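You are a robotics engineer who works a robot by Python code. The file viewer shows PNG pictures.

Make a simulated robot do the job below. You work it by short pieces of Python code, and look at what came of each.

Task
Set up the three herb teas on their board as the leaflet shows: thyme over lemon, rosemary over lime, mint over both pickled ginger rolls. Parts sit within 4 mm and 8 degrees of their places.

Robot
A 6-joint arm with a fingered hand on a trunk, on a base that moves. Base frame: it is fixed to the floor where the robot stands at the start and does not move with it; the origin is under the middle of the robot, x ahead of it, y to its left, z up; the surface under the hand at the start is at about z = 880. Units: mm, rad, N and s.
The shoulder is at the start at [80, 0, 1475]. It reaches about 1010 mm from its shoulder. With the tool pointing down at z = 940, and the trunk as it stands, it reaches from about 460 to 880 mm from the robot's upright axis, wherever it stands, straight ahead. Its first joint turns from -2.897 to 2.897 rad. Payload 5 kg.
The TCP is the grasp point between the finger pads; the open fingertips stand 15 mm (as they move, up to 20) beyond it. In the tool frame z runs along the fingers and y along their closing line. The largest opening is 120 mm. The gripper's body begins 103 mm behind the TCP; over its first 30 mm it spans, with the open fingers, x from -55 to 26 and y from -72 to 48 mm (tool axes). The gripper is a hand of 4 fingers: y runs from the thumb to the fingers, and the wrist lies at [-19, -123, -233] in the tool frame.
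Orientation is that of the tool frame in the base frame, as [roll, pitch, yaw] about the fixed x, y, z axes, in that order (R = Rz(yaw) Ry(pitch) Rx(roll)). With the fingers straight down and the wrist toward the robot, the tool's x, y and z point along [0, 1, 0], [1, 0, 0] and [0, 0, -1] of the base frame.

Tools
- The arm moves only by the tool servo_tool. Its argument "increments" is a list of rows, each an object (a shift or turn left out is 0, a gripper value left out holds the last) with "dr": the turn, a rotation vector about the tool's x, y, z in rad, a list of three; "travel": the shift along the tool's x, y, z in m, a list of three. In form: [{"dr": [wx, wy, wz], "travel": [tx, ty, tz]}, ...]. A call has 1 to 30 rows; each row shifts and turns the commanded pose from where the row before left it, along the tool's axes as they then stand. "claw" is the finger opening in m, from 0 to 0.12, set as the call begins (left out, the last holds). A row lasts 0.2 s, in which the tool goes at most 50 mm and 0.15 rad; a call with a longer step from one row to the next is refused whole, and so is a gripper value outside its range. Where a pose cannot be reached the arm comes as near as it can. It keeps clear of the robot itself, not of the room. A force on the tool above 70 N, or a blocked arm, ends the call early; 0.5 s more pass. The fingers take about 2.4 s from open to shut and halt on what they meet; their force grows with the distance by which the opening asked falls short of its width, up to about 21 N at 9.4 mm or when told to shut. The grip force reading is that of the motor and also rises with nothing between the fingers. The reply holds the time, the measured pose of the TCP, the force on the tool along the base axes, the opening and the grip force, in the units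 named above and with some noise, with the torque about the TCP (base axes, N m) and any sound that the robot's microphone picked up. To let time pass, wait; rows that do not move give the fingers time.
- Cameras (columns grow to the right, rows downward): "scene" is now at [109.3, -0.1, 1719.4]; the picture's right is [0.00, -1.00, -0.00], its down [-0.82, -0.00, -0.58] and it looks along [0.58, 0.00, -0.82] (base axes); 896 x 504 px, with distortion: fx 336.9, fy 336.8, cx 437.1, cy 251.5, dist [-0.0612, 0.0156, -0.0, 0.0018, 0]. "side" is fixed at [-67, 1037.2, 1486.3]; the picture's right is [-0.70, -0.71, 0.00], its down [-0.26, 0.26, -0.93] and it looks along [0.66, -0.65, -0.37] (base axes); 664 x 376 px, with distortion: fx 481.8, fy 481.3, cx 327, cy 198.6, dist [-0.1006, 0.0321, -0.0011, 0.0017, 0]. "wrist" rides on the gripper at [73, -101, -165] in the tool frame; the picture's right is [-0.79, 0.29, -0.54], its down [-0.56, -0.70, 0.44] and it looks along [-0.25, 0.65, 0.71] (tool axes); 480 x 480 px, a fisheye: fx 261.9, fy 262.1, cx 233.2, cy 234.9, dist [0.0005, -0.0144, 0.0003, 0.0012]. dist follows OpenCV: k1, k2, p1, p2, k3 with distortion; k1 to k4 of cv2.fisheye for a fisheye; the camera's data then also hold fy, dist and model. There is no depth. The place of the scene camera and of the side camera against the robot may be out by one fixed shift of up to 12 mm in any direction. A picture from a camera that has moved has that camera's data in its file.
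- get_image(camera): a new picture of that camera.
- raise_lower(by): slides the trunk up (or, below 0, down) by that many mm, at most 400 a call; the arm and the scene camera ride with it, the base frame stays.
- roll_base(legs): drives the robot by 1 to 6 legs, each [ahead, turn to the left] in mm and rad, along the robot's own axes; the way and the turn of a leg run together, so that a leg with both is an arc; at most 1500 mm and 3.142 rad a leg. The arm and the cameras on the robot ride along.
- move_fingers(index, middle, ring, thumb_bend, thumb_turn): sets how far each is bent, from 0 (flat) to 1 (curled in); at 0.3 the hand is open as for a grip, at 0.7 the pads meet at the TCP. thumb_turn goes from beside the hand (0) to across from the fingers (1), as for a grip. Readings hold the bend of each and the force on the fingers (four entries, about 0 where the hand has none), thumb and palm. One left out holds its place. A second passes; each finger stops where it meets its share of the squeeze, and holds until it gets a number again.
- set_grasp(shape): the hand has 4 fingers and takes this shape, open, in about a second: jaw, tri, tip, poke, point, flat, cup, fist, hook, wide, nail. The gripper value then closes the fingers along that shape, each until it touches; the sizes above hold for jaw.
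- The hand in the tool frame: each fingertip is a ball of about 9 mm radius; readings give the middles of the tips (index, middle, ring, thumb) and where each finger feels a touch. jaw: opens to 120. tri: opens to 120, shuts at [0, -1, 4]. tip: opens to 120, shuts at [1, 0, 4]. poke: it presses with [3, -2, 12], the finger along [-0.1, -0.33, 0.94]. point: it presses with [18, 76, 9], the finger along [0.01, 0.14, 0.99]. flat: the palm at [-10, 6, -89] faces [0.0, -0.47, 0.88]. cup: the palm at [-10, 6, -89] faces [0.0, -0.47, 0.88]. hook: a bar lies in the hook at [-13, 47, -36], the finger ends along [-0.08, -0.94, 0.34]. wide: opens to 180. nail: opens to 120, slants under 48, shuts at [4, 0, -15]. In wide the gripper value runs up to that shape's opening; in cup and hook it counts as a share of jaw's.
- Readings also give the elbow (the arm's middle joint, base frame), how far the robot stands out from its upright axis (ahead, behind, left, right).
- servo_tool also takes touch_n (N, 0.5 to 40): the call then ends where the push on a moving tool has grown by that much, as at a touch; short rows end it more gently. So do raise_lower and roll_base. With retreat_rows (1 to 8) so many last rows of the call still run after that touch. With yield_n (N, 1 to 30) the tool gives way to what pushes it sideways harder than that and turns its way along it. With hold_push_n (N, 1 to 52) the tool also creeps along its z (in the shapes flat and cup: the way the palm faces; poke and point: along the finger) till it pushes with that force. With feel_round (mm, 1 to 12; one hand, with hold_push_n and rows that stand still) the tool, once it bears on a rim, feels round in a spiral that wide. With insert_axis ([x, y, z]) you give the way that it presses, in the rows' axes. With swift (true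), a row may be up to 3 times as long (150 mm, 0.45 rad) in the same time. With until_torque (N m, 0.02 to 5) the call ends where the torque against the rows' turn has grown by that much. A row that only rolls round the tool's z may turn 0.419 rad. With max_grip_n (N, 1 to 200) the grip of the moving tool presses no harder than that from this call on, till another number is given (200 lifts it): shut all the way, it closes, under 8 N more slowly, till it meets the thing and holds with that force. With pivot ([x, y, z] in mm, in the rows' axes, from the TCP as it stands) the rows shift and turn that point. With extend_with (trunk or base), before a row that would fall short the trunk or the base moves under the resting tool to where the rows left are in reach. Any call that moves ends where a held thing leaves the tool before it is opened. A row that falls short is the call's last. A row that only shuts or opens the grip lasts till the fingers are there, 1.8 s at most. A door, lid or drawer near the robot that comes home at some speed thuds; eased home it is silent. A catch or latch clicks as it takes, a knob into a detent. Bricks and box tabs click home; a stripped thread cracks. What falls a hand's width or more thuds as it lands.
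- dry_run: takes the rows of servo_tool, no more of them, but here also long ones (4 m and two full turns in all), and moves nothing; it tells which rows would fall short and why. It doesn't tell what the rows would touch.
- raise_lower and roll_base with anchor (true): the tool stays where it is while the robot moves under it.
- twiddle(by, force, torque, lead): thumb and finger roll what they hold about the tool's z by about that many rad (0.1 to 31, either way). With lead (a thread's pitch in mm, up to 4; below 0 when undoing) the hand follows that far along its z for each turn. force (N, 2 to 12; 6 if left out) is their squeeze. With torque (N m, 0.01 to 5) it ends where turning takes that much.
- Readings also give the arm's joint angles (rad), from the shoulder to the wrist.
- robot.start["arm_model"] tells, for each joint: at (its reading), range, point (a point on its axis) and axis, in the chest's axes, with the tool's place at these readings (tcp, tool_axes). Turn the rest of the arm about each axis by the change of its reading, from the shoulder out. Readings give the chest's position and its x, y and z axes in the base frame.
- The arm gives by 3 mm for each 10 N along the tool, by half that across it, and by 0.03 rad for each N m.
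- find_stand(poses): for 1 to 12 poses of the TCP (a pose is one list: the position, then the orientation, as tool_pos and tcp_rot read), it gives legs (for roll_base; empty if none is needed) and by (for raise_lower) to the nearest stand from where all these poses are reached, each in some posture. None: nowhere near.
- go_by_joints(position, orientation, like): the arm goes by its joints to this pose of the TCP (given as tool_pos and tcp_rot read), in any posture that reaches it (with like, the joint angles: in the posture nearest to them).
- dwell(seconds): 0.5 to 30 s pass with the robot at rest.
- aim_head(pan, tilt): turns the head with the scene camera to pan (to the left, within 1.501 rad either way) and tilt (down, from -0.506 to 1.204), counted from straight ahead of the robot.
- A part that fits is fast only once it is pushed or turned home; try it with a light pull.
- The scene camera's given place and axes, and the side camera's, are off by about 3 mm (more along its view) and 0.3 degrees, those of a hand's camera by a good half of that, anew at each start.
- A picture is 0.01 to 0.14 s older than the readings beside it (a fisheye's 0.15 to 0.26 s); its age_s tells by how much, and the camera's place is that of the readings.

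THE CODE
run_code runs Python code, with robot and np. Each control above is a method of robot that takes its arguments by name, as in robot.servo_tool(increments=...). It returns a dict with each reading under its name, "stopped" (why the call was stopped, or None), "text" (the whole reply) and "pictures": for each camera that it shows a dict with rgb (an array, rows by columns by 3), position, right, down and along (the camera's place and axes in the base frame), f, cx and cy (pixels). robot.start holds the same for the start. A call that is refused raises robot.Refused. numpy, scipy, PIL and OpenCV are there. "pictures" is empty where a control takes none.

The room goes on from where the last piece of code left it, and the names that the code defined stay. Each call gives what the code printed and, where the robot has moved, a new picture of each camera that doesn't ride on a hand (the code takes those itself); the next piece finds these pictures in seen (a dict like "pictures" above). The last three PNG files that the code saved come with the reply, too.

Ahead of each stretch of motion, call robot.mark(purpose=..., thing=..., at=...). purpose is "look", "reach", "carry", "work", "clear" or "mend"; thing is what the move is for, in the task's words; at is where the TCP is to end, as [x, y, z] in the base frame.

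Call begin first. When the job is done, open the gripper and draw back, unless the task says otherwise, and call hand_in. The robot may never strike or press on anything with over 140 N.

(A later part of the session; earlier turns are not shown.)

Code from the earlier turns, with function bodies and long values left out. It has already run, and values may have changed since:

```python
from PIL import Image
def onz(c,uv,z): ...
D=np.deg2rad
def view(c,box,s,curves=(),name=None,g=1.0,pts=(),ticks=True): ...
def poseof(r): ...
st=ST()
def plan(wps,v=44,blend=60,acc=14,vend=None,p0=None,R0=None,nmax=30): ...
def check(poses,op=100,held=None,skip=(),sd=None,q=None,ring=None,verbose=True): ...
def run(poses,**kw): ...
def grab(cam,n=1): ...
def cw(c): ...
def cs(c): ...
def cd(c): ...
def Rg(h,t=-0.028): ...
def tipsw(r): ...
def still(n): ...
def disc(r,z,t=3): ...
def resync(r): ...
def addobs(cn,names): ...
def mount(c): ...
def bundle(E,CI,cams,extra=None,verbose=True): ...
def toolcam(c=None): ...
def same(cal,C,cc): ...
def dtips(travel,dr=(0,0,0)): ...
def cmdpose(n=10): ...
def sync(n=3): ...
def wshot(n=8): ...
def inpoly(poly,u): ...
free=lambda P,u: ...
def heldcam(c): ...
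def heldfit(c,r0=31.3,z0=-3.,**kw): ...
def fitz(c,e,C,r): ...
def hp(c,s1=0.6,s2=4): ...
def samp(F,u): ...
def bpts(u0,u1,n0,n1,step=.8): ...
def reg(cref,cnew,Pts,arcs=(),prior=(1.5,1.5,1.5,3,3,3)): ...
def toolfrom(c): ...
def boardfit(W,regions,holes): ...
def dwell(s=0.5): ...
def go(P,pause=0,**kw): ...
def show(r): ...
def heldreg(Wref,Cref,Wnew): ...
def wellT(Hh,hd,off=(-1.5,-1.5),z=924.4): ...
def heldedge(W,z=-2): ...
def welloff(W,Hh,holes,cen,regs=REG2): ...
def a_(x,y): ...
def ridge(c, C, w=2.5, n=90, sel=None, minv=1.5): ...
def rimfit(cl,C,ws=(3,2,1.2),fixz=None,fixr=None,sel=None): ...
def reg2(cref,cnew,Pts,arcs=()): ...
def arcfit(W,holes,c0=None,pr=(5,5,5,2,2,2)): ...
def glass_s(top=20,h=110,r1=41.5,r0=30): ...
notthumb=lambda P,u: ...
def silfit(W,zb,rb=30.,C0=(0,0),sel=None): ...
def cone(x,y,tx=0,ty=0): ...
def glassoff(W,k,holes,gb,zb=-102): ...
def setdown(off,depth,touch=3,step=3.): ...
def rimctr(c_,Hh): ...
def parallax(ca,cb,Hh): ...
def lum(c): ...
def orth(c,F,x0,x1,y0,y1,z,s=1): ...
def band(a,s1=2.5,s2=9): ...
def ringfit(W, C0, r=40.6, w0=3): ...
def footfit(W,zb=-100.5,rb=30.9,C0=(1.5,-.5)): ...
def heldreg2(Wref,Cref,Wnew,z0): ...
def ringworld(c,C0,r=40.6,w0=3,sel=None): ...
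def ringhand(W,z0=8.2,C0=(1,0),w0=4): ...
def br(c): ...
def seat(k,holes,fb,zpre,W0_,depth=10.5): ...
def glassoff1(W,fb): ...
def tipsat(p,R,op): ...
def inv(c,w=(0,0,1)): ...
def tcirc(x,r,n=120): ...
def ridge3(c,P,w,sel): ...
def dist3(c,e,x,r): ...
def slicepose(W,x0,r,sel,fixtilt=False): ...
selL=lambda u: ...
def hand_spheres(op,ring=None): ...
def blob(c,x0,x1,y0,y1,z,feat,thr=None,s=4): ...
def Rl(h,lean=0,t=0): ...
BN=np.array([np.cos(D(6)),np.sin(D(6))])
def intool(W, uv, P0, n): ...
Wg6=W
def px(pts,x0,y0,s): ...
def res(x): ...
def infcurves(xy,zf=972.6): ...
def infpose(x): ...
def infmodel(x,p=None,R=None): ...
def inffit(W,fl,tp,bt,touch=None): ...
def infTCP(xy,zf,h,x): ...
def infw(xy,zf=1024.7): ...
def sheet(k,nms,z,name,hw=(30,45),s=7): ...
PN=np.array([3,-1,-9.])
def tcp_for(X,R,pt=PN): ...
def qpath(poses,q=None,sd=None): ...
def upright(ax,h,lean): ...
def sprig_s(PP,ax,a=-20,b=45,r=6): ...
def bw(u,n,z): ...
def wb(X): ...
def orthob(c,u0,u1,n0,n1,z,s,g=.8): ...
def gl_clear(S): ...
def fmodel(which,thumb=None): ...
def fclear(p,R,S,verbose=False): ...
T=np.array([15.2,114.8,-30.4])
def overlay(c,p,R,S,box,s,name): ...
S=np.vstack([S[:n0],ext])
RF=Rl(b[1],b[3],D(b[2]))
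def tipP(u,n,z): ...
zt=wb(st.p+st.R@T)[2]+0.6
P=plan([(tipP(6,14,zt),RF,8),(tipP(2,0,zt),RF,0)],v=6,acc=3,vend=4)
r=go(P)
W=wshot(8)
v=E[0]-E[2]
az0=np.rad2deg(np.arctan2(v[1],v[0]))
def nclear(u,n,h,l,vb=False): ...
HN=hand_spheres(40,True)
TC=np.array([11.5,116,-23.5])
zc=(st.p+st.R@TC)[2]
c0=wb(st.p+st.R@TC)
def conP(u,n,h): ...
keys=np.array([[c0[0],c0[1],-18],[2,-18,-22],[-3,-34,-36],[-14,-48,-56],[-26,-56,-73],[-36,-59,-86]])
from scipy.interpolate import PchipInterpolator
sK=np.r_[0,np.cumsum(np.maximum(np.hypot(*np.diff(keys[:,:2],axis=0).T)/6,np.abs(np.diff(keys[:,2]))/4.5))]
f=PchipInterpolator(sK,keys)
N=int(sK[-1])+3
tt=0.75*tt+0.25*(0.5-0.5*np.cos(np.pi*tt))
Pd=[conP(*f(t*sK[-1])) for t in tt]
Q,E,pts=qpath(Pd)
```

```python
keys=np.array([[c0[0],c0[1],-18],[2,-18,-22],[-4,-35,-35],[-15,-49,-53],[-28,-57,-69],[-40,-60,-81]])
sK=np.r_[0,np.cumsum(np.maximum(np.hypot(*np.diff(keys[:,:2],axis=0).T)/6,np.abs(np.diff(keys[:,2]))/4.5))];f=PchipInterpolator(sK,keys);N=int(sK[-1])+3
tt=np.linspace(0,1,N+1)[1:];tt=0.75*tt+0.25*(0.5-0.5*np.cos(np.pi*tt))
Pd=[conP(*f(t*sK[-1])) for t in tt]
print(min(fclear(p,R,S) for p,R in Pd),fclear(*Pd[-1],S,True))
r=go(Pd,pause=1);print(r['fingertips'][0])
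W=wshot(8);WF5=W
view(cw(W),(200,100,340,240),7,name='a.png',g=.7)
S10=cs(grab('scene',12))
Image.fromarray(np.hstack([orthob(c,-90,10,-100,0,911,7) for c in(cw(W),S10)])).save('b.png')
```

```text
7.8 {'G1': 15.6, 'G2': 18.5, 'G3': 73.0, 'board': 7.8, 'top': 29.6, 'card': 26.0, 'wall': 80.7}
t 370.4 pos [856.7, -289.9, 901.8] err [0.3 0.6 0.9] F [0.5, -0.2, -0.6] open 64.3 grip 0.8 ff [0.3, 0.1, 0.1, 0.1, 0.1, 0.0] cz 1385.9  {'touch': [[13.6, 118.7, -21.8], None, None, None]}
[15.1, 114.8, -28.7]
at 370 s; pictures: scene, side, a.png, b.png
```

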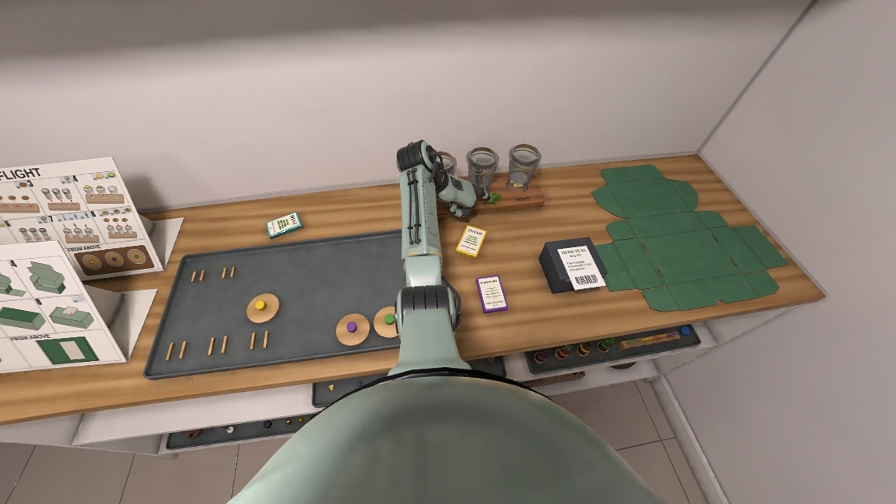

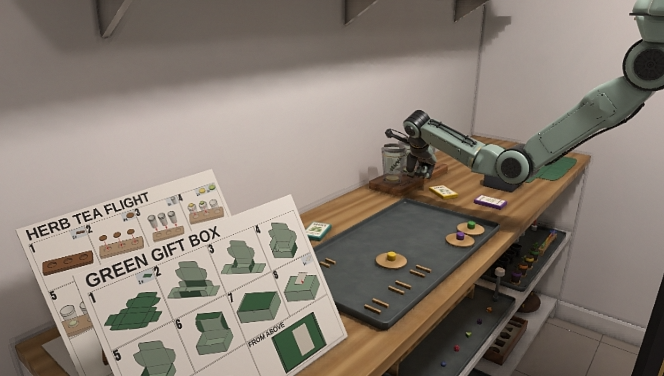

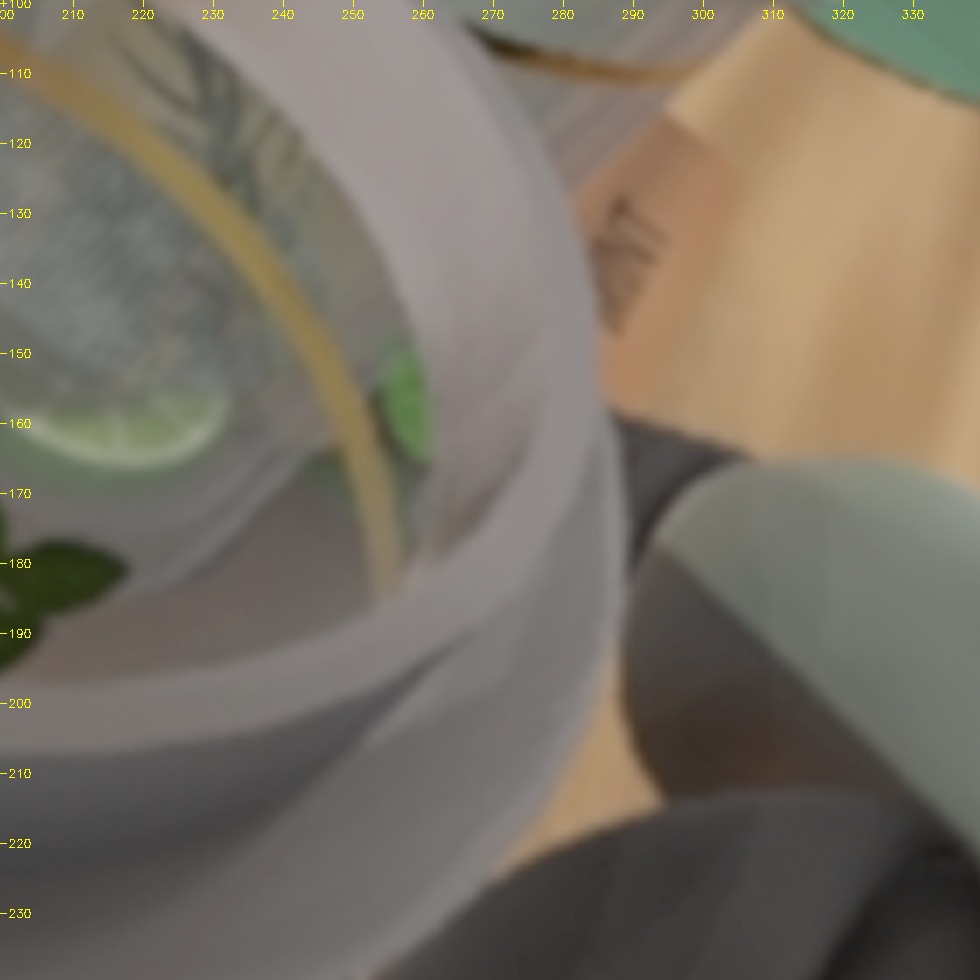

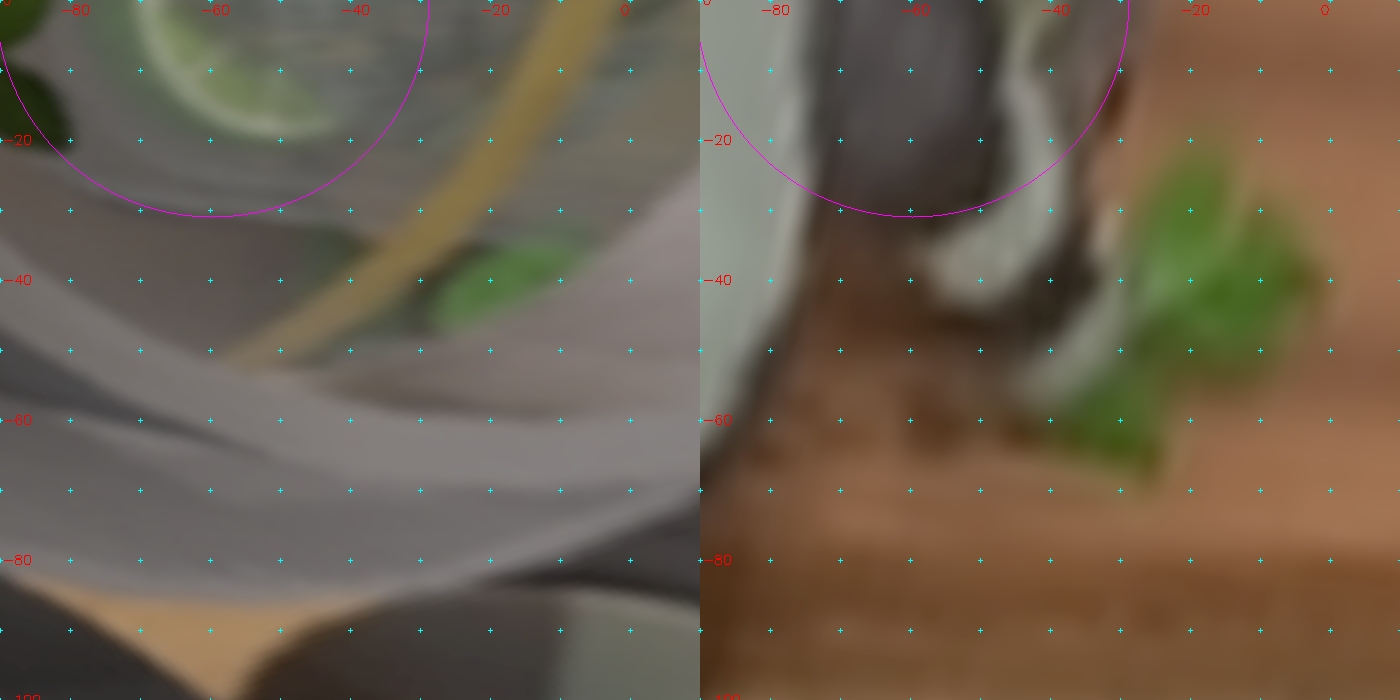

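```python
p0=st.p.copy();R0_=st.R.copy()
ps=np.r_[bw(-30,-150,985)];RS=Rl(-60,-12)
P=plan([(p0+np.r_[-6*BN,14],R0_,8),(p0+np.r_[-45*BN,45],Rl(-74,-8,D(5)),25),(ps,RS,0)],v=30,acc=8,vend=9)
print([fclear(p,R,S) for p,R in P],fclear(ps,RS,hand_spheres(120,True),True))
r=go(P)
r=robot.set_grasp(shape='nail');resync(r)
S10=cs(grab('scene',16));W=wshot(8);WF6=W;D10=cd(grab('side',12))
Image.fromarray(np.hstack([orthob(c,-80,20,-95,5,911,7) for c in(cw(W),S10)])).save('b.png')
view(cw(W),(0,0,480,480),2,name='a.png',g=.8)
```

```text
[14.5, 26.3, 37.1, 48.0, 52.0, 53.3, 43.2, 39.3, 39.3, 40.0] {'G1': 140.8, 'G2': 102.2, 'G3': 60.4, 'board': 91.6, 'top': 108.1, 'card': 91.1, 'wall': 192.0}
t 372.8 pos [797.6, -423.8, 986.0] err [0.9 1.  1. ] F [0.3, 0.9, -0.4] open 68.2 grip 0.2 ff [0.1, 0.0, 0.0, 0.1, 0.1, 0.0] cz 1385.9  
t 373.7 pos [797.7, -423.3, 985.8] err [1.  1.5 0.8] F [0.2, -0.5, 0.7] open 108.8 grip 0.2 ff [0.1, 0.1, 0.0, 0.0, 0.1, 0.0] cz 1385.9  
[98.3, -222.5, -0.046] [758.0, 296.0, 338.0, 338.0] [0.199, 0.459, 0.0, 1.751, -0.318, -1.604, 0.759] [391.2, -280.6, 1037.0]
at 374 s; pictures: scene, side, b.png, a.png
```

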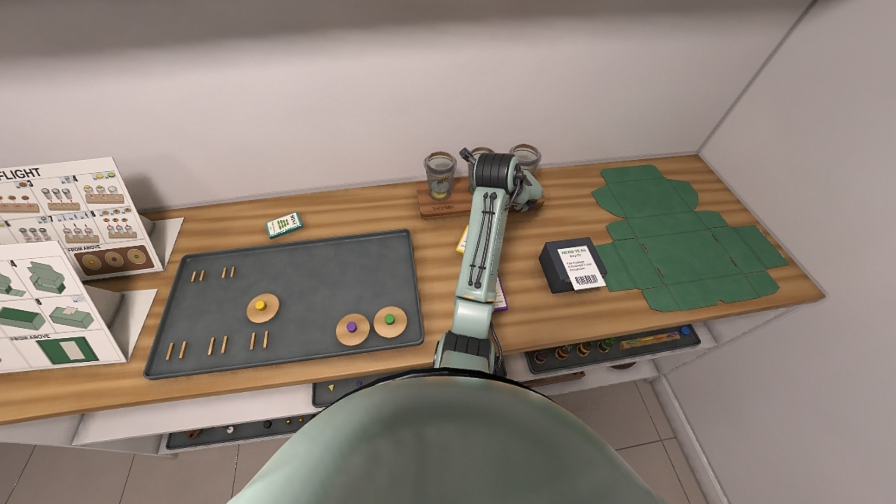

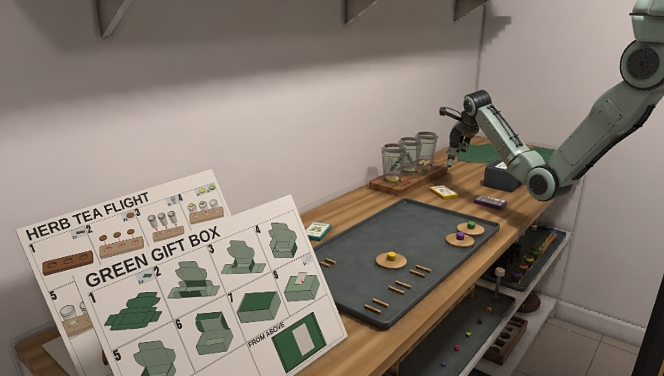

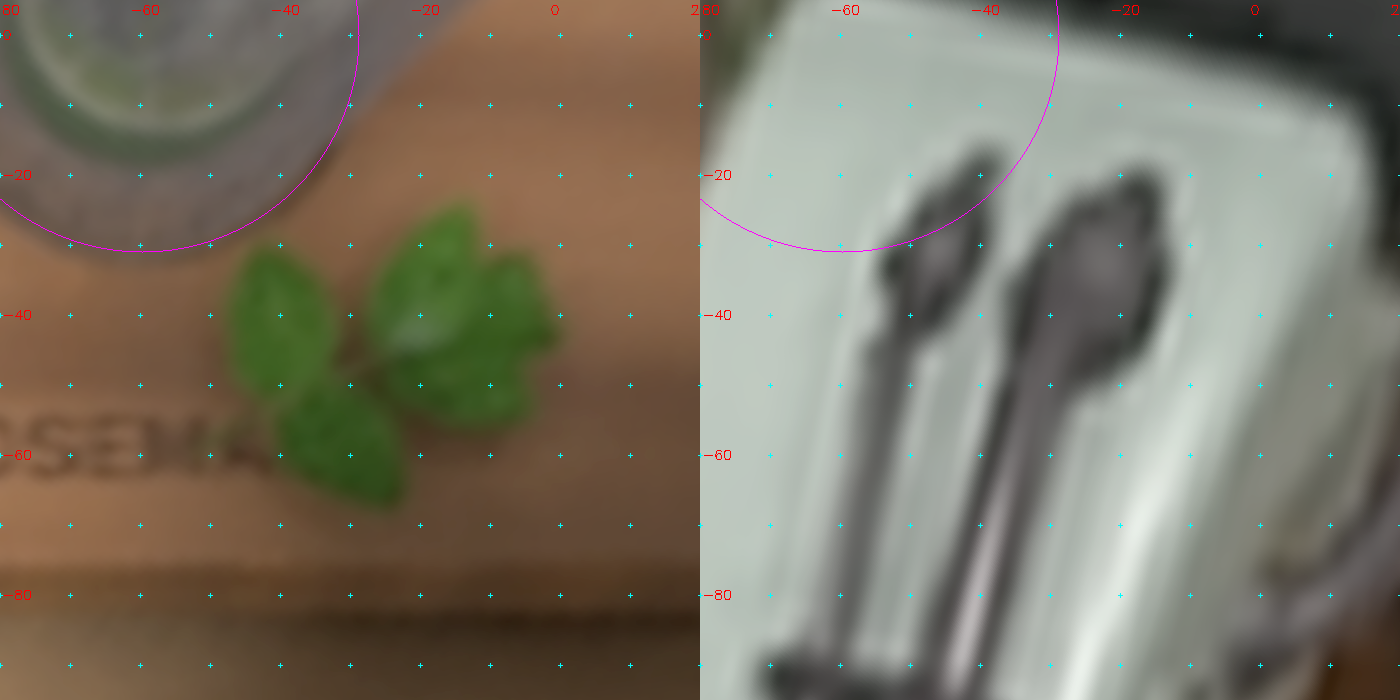

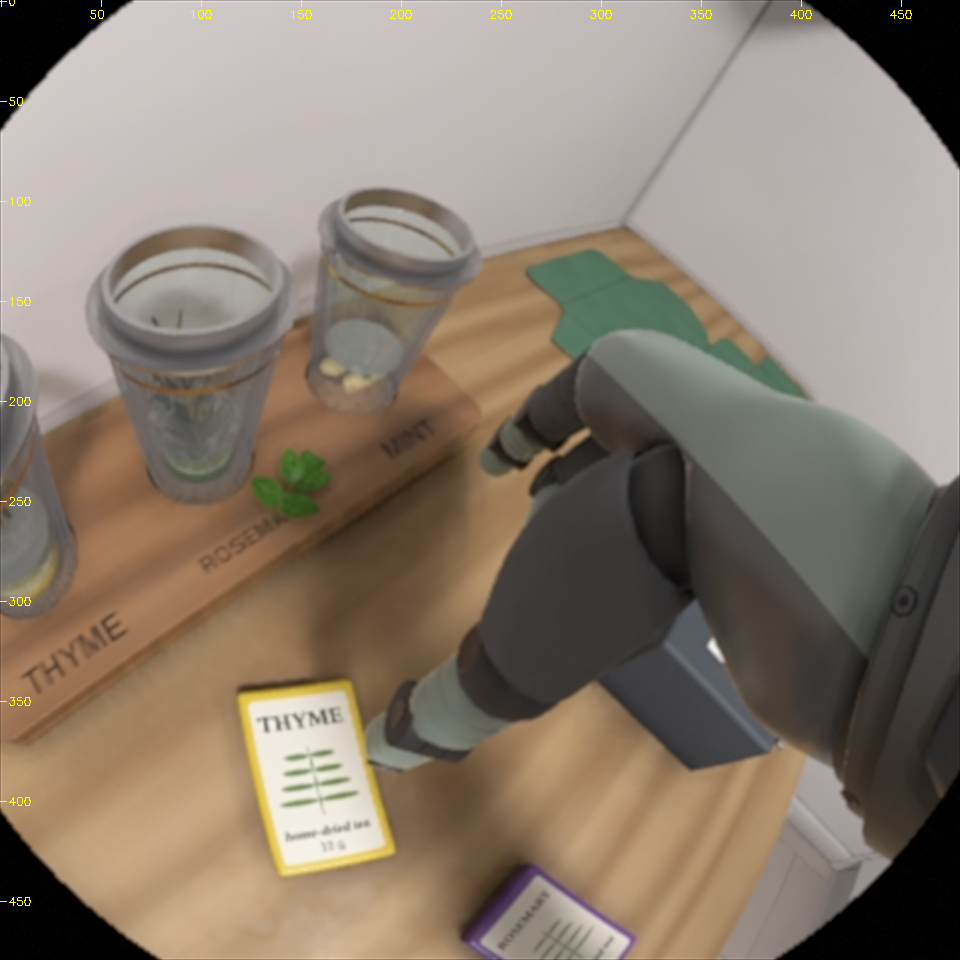

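```python
HN=hand_spheres(42,True)
def nclear2(u,n,h,l,t,vb=False,H=None):
    H=HN if H is None else H
    R=Rl(h,l,D(t));p=bw(u,n,909)-R@PN;X=np.c_[H[:,:3]@R.T+p,H[:,3]];c=gl_clear(X);m={k:round(float(c[k].min()),1) for k in('G1','G2','G3','wall')}
    return m if vb else min(m.values())
for h in range(-100,131,10):
    o=[]
    for n in(-56,-64):
        b=max((nclear2(u,n,h,l,t),u,l,t) for u in range(-60,116,6) for l in(-16,-8,0,8,16) for t in(0,-6));o.append(b)
    print(h,o)
```

```text
-100 [(18.5, 36, -16, 0), (25.2, 36, -16, 0)]
-90 [(19.3, 18, -16, 0), (27.2, 18, -16, 0)]
-80 [(20.1, 114, -16, 0), (28.0, 114, -16, 0)]
-70 [(26.8, 114, -16, 0), (34.2, 114, -16, 0)]
-60 [(32.0, 114, -16, 0), (39.4, 114, -16, 0)]
-50 [(36.9, 114, -16, 0), (42.8, 114, -16, 0)]
-40 [(37.4, 114, -16, -6), (43.4, 114, -16, -6)]
-30 [(36.8, 114, -16, 0), (41.3, 114, -16, 0)]
-20 [(33.6, 114, -16, 0), (36.7, 114, -16, -6)]
-10 [(29.3, 114, -16, -6), (32.8, 114, -16, -6)]
0 [(23.5, 114, -16, -6), (25.2, 114, -16, -6)]
10 [(15.4, 114, -16, -6), (16.6, 114, -16, -6)]
20 [(6.6, 114, -16, -6), (6.9, 114, -16, -6)]
30 [(-3.2, 114, -16, -6), (-2.6, 114, -16, -6)]
40 [(-11.0, 114, -16, 0), (-6.8, 18, 16, -6)]
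50 [(-7.9, 18, 16, -6), (-3.7, 18, 16, -6)]
60 [(-5.5, 12, 16, -6), (1.5, 12, 16, -6)]
70 [(-2.1, 0, 16, -6), (2.8, 6, 16, -6)]
80 [(-3.3, 12, 16, 0), (2.1, 12, 16, 0)]
90 [(-3.0, 12, 16, 0), (1.6, 12, 16, 0)]
100 [(-5.4, 6, 16, 0), (0.3, 6, 16, 0)]
110 [(-5.1, 0, 16, 0), (0.4, 0, 16, 0)]
120 [(-3.9, -12, 16, 0), (2.4, 114, 16, 0)]
130 [(0.3, 114, 16, 0), (6.0, 114, 16, 0)]
at 374 s; pictures: none, as the robot has not moved
```

```python
Image.fromarray(np.hstack([orthob(c,50,150,-95,5,907.8,7) for c in(cw(W),cw(Wg6))])).save('a.png')
for u in(100,106,112):
    print(u,[(h,nclear2(u,-50,h,-16,0),nclear2(u,-50,h,-20,-3)) for h in(5,10,15,20)])
```

```text
100 [(5, 4.0, 5.6), (10, -0.1, 1.8), (15, -4.4, -2.3), (20, -8.8, -6.6)]
106 [(5, 10.0, 11.5), (10, 5.9, 7.8), (15, 1.6, 3.7), (20, -2.8, -0.6)]
112 [(5, 15.9, 17.4), (10, 11.9, 13.8), (15, 7.6, 9.7), (20, 3.2, 5.4)]
at 374 s; pictures: a.png
```

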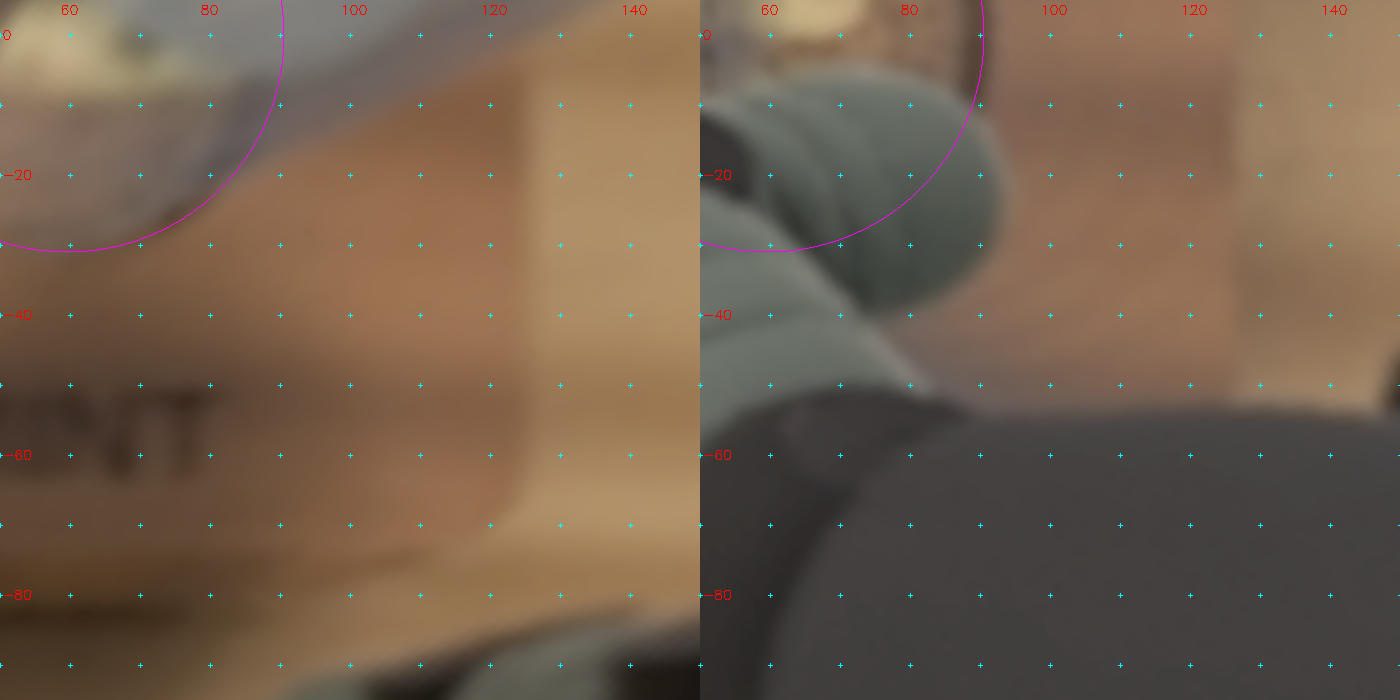

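```python
def conP(u,n,z,h): R=Rl(h,-6,D(7));return bw(u,n,z)-R@TC,R
pa,Ra=conP(-24,-47.5,922,-2)
Pin=plan([(conP(-10,-85,960,-18)[0],conP(0,0,0,-18)[1],30),(pa+[-1,0,8],Ra,8),(pa,Ra,0)],v=36,acc=10,vend=4)
print(len(Pin),[fclear(p,R,S) for p,R in Pin],fclear(*conP(-24,-47.5,911,-2),S,True))
keys=np.array([[-24,-47.5,-2],[-4,-56,-4],[30,-58,-9],[72,-58,-15],[97,-54,-19],[110,-46,-22]])
sK=np.r_[0,np.cumsum(np.hypot(*np.diff(keys[:,:2],axis=0).T))];fK=PchipInterpolator(sK,keys)
print([fclear(*conP(*fK(s)[:2],911,fK(s)[2]),S) for s in np.linspace(0,sK[-1],10)],fclear(*conP(110,-46,911,-22),S,True))
Q,E,_=qpath(Pin);print(Q[-1].round(2),E.max())
```

```text
16 [38.6, 36.5, 34.7, 35.3, 36.8, 40.3, 46.4, 54.6, 49.5, 41.4, 33.1, 26.5, 21.5, 18.0, 16.7, 16.7] {'G1': 116.2, 'G2': 17.8, 'G3': 56.5, 'board': 10.1, 'top': 29.3, 'card': 23.1, 'wall': 123.4}
[10.1, 10.1, 10.1, 10.1, 10.1, 10.1, 10.1, 10.1, 10.1, 10.1] {'G1': 191.2, 'G2': 125.0, 'G3': 23.9, 'board': 10.1, 'top': 29.3, 'card': 109.3, 'wall': 120.9}
[ 0.4  0.5  0.   1.5  0.3 -1.5 -0.3] 0.009603870697198313
at 374 s; pictures: none, as the robot has not moved
```

```python
r=robot.set_grasp(shape='point');resync(r)
r=robot.move_fingers(index=0.0);resync(r)
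r=go(Pin);print(r['fingertips'][0],r['bend'])
P=[(st.p-[0,0,d],st.R) for d in(3,6,8.5,10,10.6,10.6)]
r=run(P);print(r['fingertips'][0])
W=wshot(8);WF7=W
Image.fromarray(orthob(cw(W),-80,20,-95,5,911,8)).save('a.png')
if r.get('touch') and r['touch'][0]: print(wb(poseof(r)[0]+st.R@np.array(r['touch'][0])))
```

```text
t 375.8 pos [796.7, -423.5, 985.7] err [-0.   1.3  0.7] F [-0.1, 0.6, 0.4] open 0.1 grip 0.0 ff [0.1, 0.1, 0.0, 0.0, 0.1, 0.0] cz 1385.9  
[98.3, -222.5, -0.046] [774.0, 296.0, 338.0, 338.0] [0.199, 0.459, 0.0, 1.751, -0.318, -1.604, 0.761] [391.2, -280.6, 1037.0]
t 377.1 pos [796.8, -423.7, 985.5] err [0.1 1.1 0.5] F [-0.7, 0.1, 0.6] open 41.1 grip 0.1 ff [0.1, 0.1, 0.1, 0.0, 0.0, 0.1] cz 1385.9  {'mean force': [-0.28, -0.23, -0.08]}
[98.3, -222.5, -0.046] [774.0, 296.0, 338.0, 338.0] [0.199, 0.459, 0.0, 1.751, -0.318, -1.604, 0.761] [391.2, -280.6, 1037.0]
t 380.8 pos [782.2, -426.6, 914.2] err [ 1.2 -0.2  2.5] F [-0.9, -0.4, 3.3] open 48.4 grip 1.7 ff [3.2, 0.0, 0.0, 0.0, 0.0, 0.0] cz 1385.4  {'touch': [[13.9, 100.2, -4.7], None, None, None]}
[12.7, 94.7, -10.3] [0.14, 1.0, 1.0, 1.0, 0.86]
t 382.5 pos [782.7, -426.6, 901.8] err [ 1.7 -0.2  0.7] F [-0.1, -0.7, 1.5] open 62.4 grip 0.6 ff [0.7, 0.1, 0.0, 0.0, 0.1, 0.1] cz 1385.8  {'touch': [[15.8, 113.8, -19.2], None, None, None]}
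[16.4, 113.8, -27.0]
[-28.6 -47.9 908.6]
at 383 s; pictures: scene, side, a.png
```

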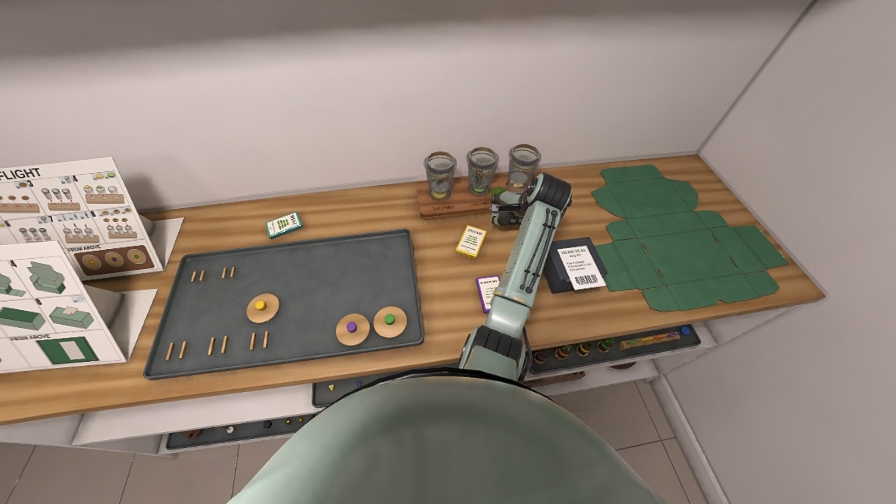

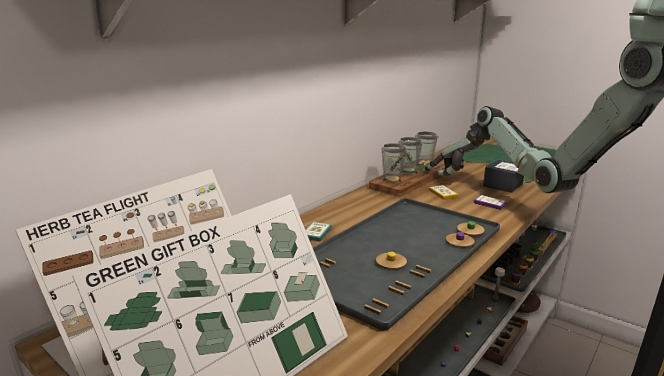

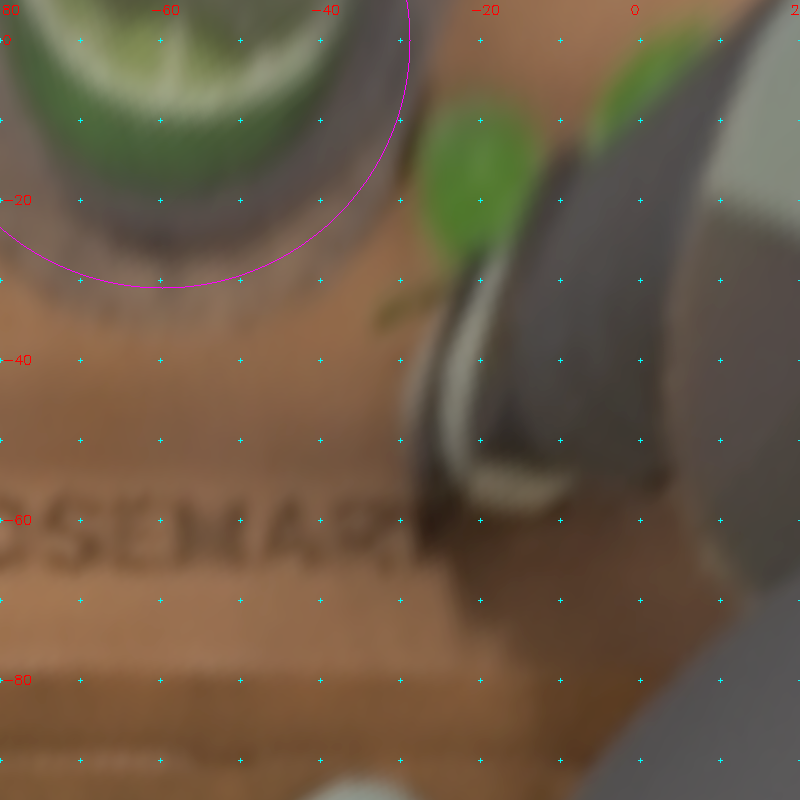

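```python
c0=wb(st.p+st.R@TC);print(c0)
pa,Ra=conP(-3.5,-23.5,921,-6)
P=plan([(st.p+[0,0,13],st.R,6),(pa+[0,0,2],Ra,4),(pa-[0,0,7],Ra,0)],v=8,acc=5,vend=1.6)
print([fclear(p,R,S) for p,R in P],fclear(*conP(-3.5,-23.5,911,-6),S,True))
r=go(P,pause=1);print(r['fingertips'][0],r['bend'])
W=wshot(8);WF8=W
Image.fromarray(orthob(cw(W),-60,40,-75,25,911,8)).save('a.png')
if r.get('touch') and r['touch'][0]: print(wb(poseof(r)[0]+st.R@np.array(r['touch'][0])))
```

```text
[-24.  -47.5 911.4]
[15.1, 16.2, 14.6, 14.2, 15.1, 16.4, 16.6, 14.2, 13.1] {'G1': 130.7, 'G2': 17.5, 'G3': 27.5, 'board': 10.1, 'top': 29.3, 'card': 37.4, 'wall': 99.2}
t 385.2 pos [807.8, -434.9, 903.6] err [ 0.9  1.1 -0.1] F [-0.4, -0.2, 0.1] open 63.7 grip 0.5 ff [0.5, 0.0, 0.1, 0.1, 0.0, 0.1] cz 1385.9  {'touch': [[11.1, 115.0, -22.5], None, None, None]}
[14.9, 114.6, -27.6] [0.0, 1.0, 1.0, 1.0, 0.86]
[ -4.4 -23.6 913. ]
at 385 s; pictures: scene, side, a.png
```

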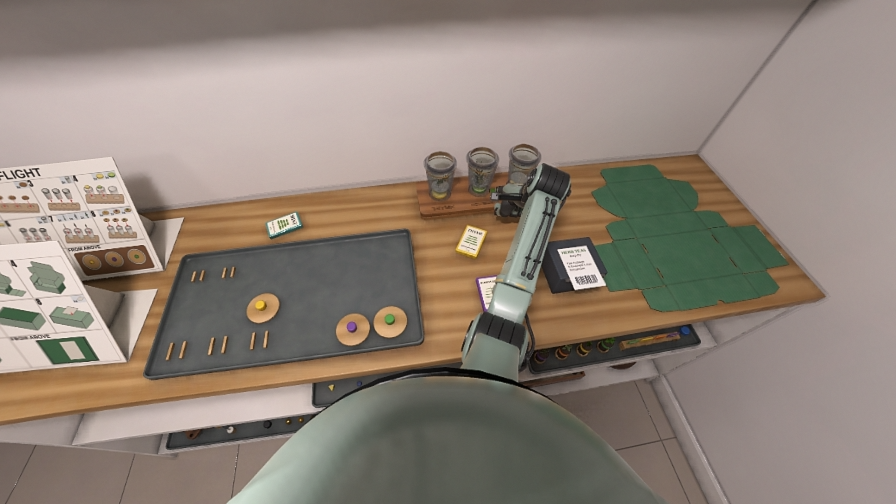

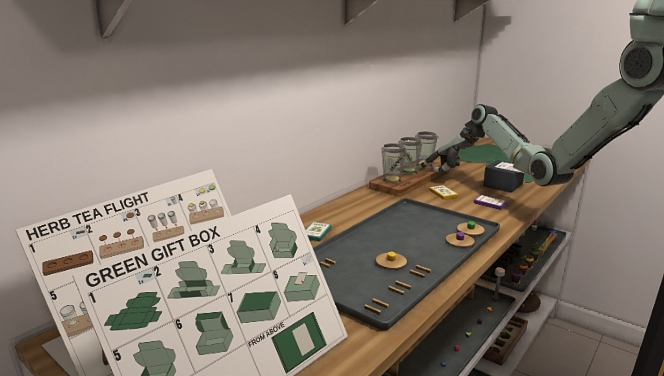

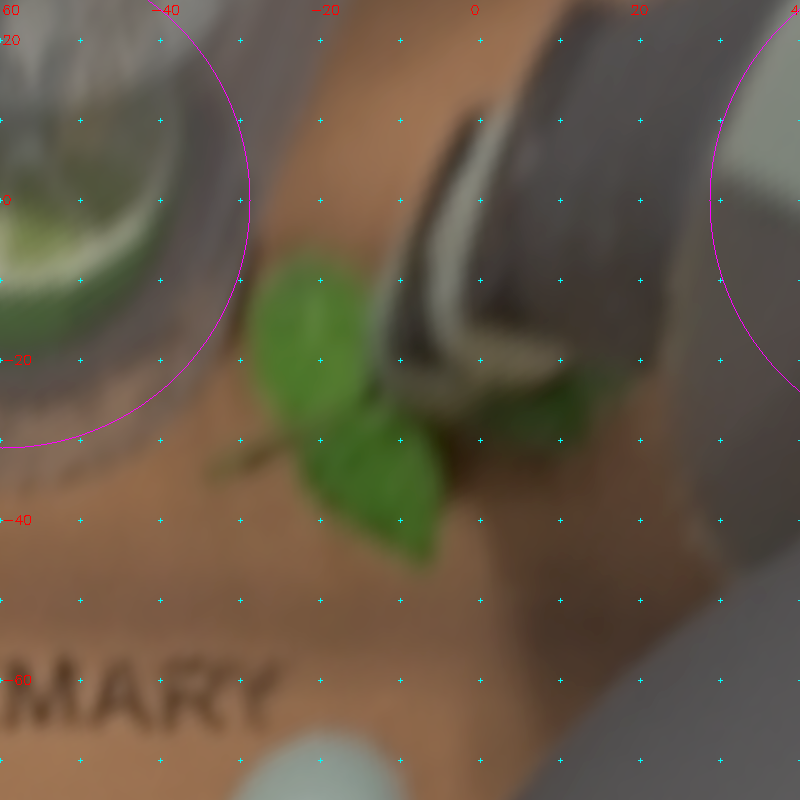

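```python
keys=np.array([[-3.5,-23.5,-6],[1,-41,-8],[13,-53,-11],[35,-58,-15],[72,-58,-21],[97,-54,-26],[110,-46,-30]])
sK=np.r_[0,np.cumsum(np.hypot(*np.diff(keys[:,:2],axis=0).T))];fK=PchipInterpolator(sK,keys);zc=911.3
def kp(s): k=fK(s);return conP(k[0],k[1],zc,k[2])
print([fclear(*kp(s),S) for s in np.linspace(0,sK[-1],10)],sK)
ss=np.r_[0,2,6,np.arange(12,76,7.),79]
r=go([kp(s) for s in ss]);print(r['fingertips'][0])
W=wshot(8);WF9=W
Image.fromarray(orthob(cw(W),0,100,-95,5,911,8)).save('a.png')
```

```text
[10.4, 10.4, 10.4, 10.4, 10.4, 10.4, 10.4, 10.4, 10.4, 10.4] [  0.   18.1  35.   57.6  94.6 119.9 135.2]
t 388.5 pos [783.9, -474.2, 901.5] err [ 1.9 -0.4  0.5] F [0.6, 1.2, 2.9] open 64.9 grip 1.8 ff [3.1, 0.1, 0.0, 0.0, 0.1, 0.0] cz 1385.1  {'touch': [[10.3, 115.1, -24.5], None, None, None]}
[12.7, 116.1, -30.2]
at 389 s; pictures: scene, side, a.png
```

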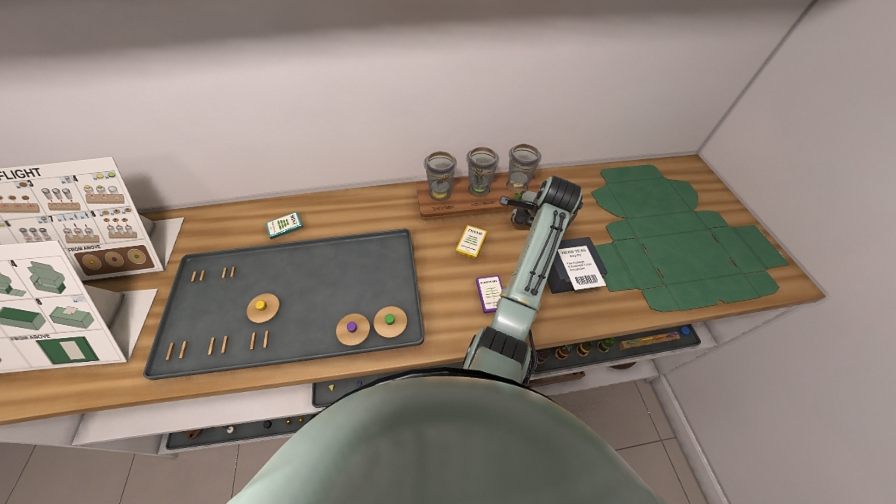

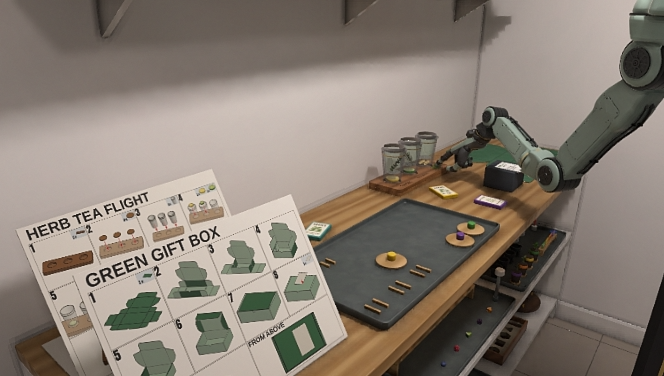

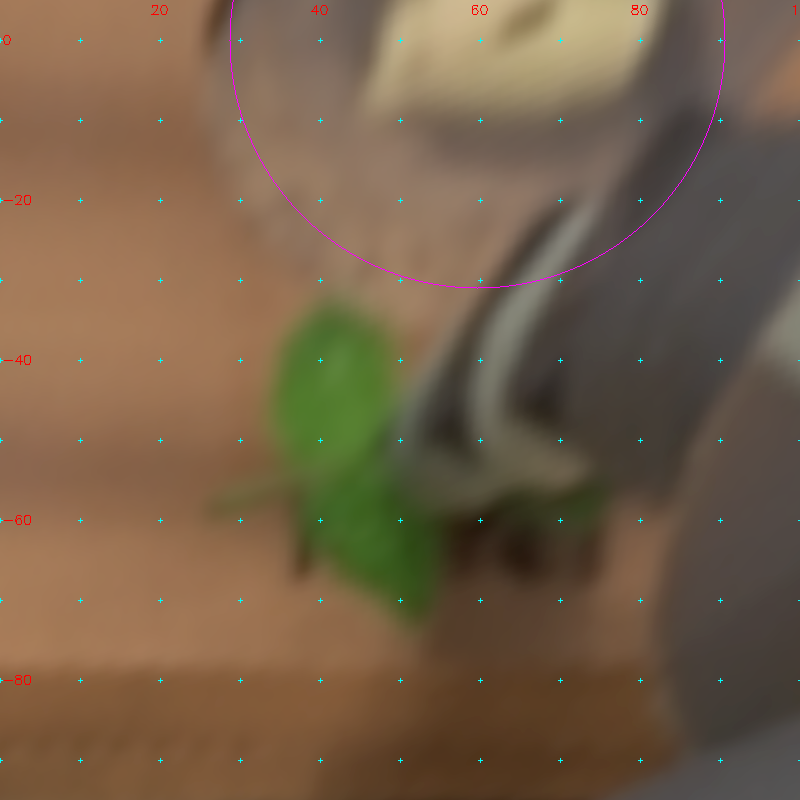

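```python
k0=fK(79);print(k0)
keys=np.array([k0,[74,-61,-20],[91,-60,-26],[103,-55,-35],[108,-49,-42]])
sK=np.r_[0,np.cumsum(np.hypot(*np.diff(keys[:,:2],axis=0).T))];fK=PchipInterpolator(sK,keys)
print([fclear(*kp(s),S) for s in np.linspace(0,sK[-1],6)],fclear(*kp(sK[-1]),S,True),sK)
ss=np.array([3,9,16,23,30,36,41,46,50,53,sK[-1]-1,sK[-1]])
r=go([kp(s) for s in ss]);print(r['fingertips'][0])
W=wshot(8);WF10=W
Image.fromarray(orthob(cw(W),50,150,-95,5,911,8)).save('a.png')
```

```text
[ 56.4 -58.  -18.4]
[10.4, 10.4, 10.4, 10.4, 10.4, 10.4] {'G1': 124.8, 'G2': 97.7, 'G3': 24.0, 'board': 10.4, 'top': 29.6, 'card': 84.7, 'wall': 123.0} [ 0.  17.9 34.9 47.9 55.7]
t 391.6 pos [816.6, -479.8, 903.0] err [-0.3  0.5  2. ] F [-1.7, -0.3, 1.6] open 63.4 grip 1.5 ff [2.8, 0.0, 0.0, 0.1, 0.0, 0.0] cz 1385.1  {'touch': [[13.8, 114.2, -21.1], None, None, None]}
[14.1, 114.2, -27.9]
at 392 s; pictures: scene, side, a.png
```

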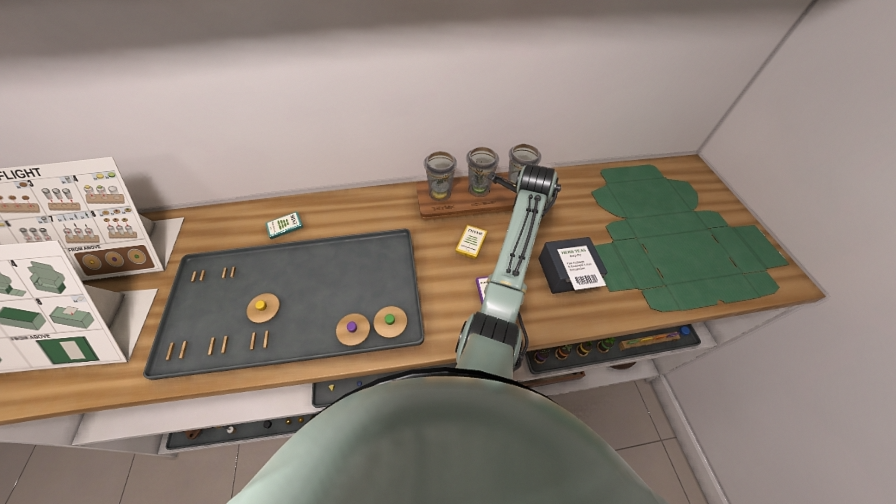

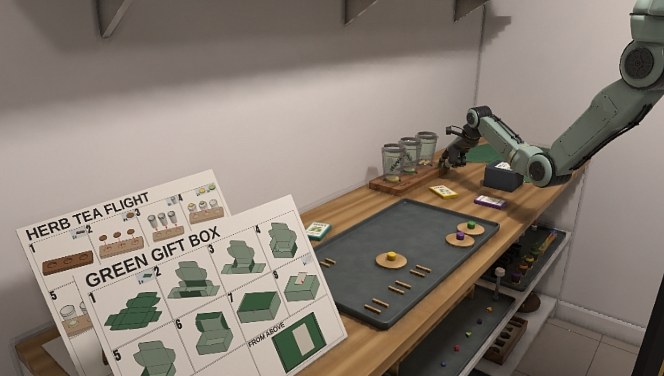

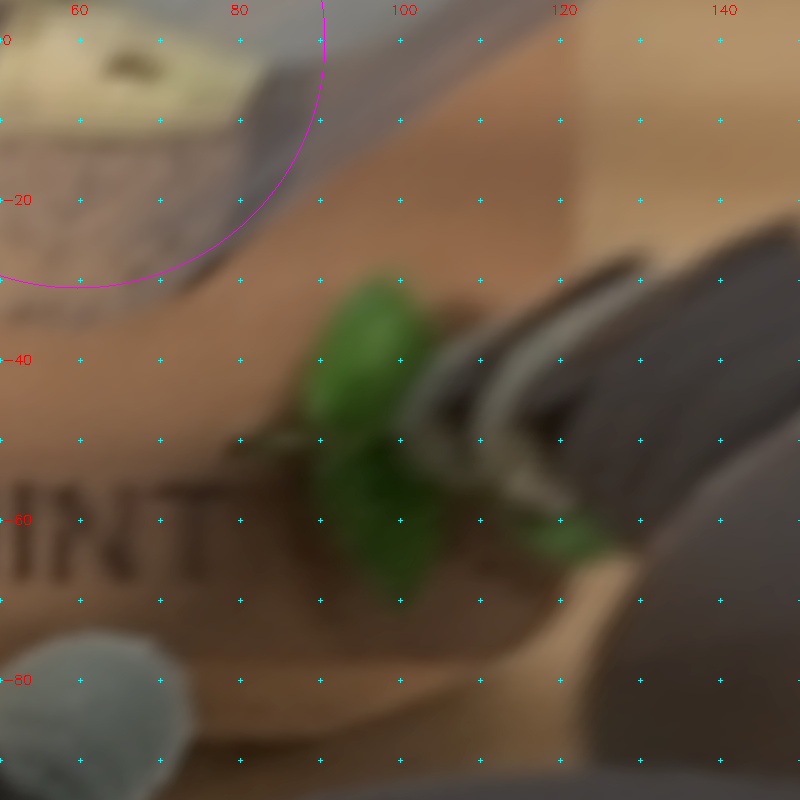

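```python
print([(h,nclear2(108,-42,h,-14,0)) for h in(0,3,6)])
P1=[conP(108,-46,zc,-42),conP(108.3,-42.5,zc,-42),conP(108.3,-42,zc,-42),conP(108.3,-42,zc+4,-42),conP(108.3,-43,zc+12,-42)]
ps=bw(125,-135,975);RS=Rl(-2,-14)
P2=plan([(P1[-1][0]+np.r_[-10*BN,30],Rl(-36,-7,D(6)),20),(ps,RS,0)],v=30,acc=12,vend=9,p0=P1[-1][0],R0=P1[-1][1])
print([fclear(p,R,S) for p,R in P1+P2],fclear(ps,RS,hand_spheres(120,True),True));check(P2,120,ring=True)
```

```text
[(0, 10.6), (3, 8.9), (6, 7.2)]
[10.4, 10.4, 10.4, 14.4, 18.6, 16.3, 12.1, 11.3, 12.6, 14.9, 17.9, 20.6, 22.8, 24.2, 24.7] {'G1': 266.3, 'G2': 151.9, 'G3': 41.9, 'board': 70.8, 'top': 98.1, 'card': 190.8, 'wall': 123.9}
10 rows; ik err 0.0 q4 0.96..1.44 q6 -1.47..-1.41 q2min 0.59 dqmax 0.12 | near: {'hand-G3': (19, 2), 'hand-C3': (27, 2)}
at 392 s; pictures: none, as the robot has not moved
```

```python
P1=[conP(108.3,-46.5,zc,-42),conP(108.8,-44,zc,-42),conP(109,-43.5,zc,-42),conP(109,-43.5,zc+4,-42),conP(109,-44,zc+12,-42)]
ps=bw(130,-135,975)
P2=plan([(P1[-1][0]+np.r_[-14*BN,28],Rl(-37,-7,D(6)),20),(ps,RS,0)],v=30,acc=12,vend=9,p0=P1[-1][0],R0=P1[-1][1])
print(min(fclear(p,R,S) for p,R in P1+P2))
r=go(P1+P2)
r=robot.set_grasp(shape='nail');resync(r)
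W=wshot(8);WF11=W;S10=cs(grab('scene',12))
Image.fromarray(np.hstack([orthob(c,55,145,-90,0,911,8) for c in(cw(W),S10)])).save('a.png')
```

```text
10.4
t 395.1 pos [828.8, -583.1, 973.9] err [ 0.4 -0.8 -1.1] F [0.6, -0.1, 0.0] open 67.7 grip 0.2 ff [0.0, 0.0, 0.0, 0.0, 0.1, 0.1] cz 1384.8  
t 396.0 pos [828.8, -583.3, 973.8] err [ 0.4 -1.  -1.2] F [-0.7, 0.1, -0.8] open 115.4 grip 0.1 ff [0.0, 0.0, 0.0, 0.1, 0.1, 0.0] cz 1384.8  
[98.3, -222.5, -0.046] [825.0, 296.0, 338.0, 461.0] [0.637, 0.859, 0.0, 0.965, 0.546, -1.407, -0.538] [438.3, -436.5, 1147.1]
at 396 s; pictures: scene, side, a.png
```

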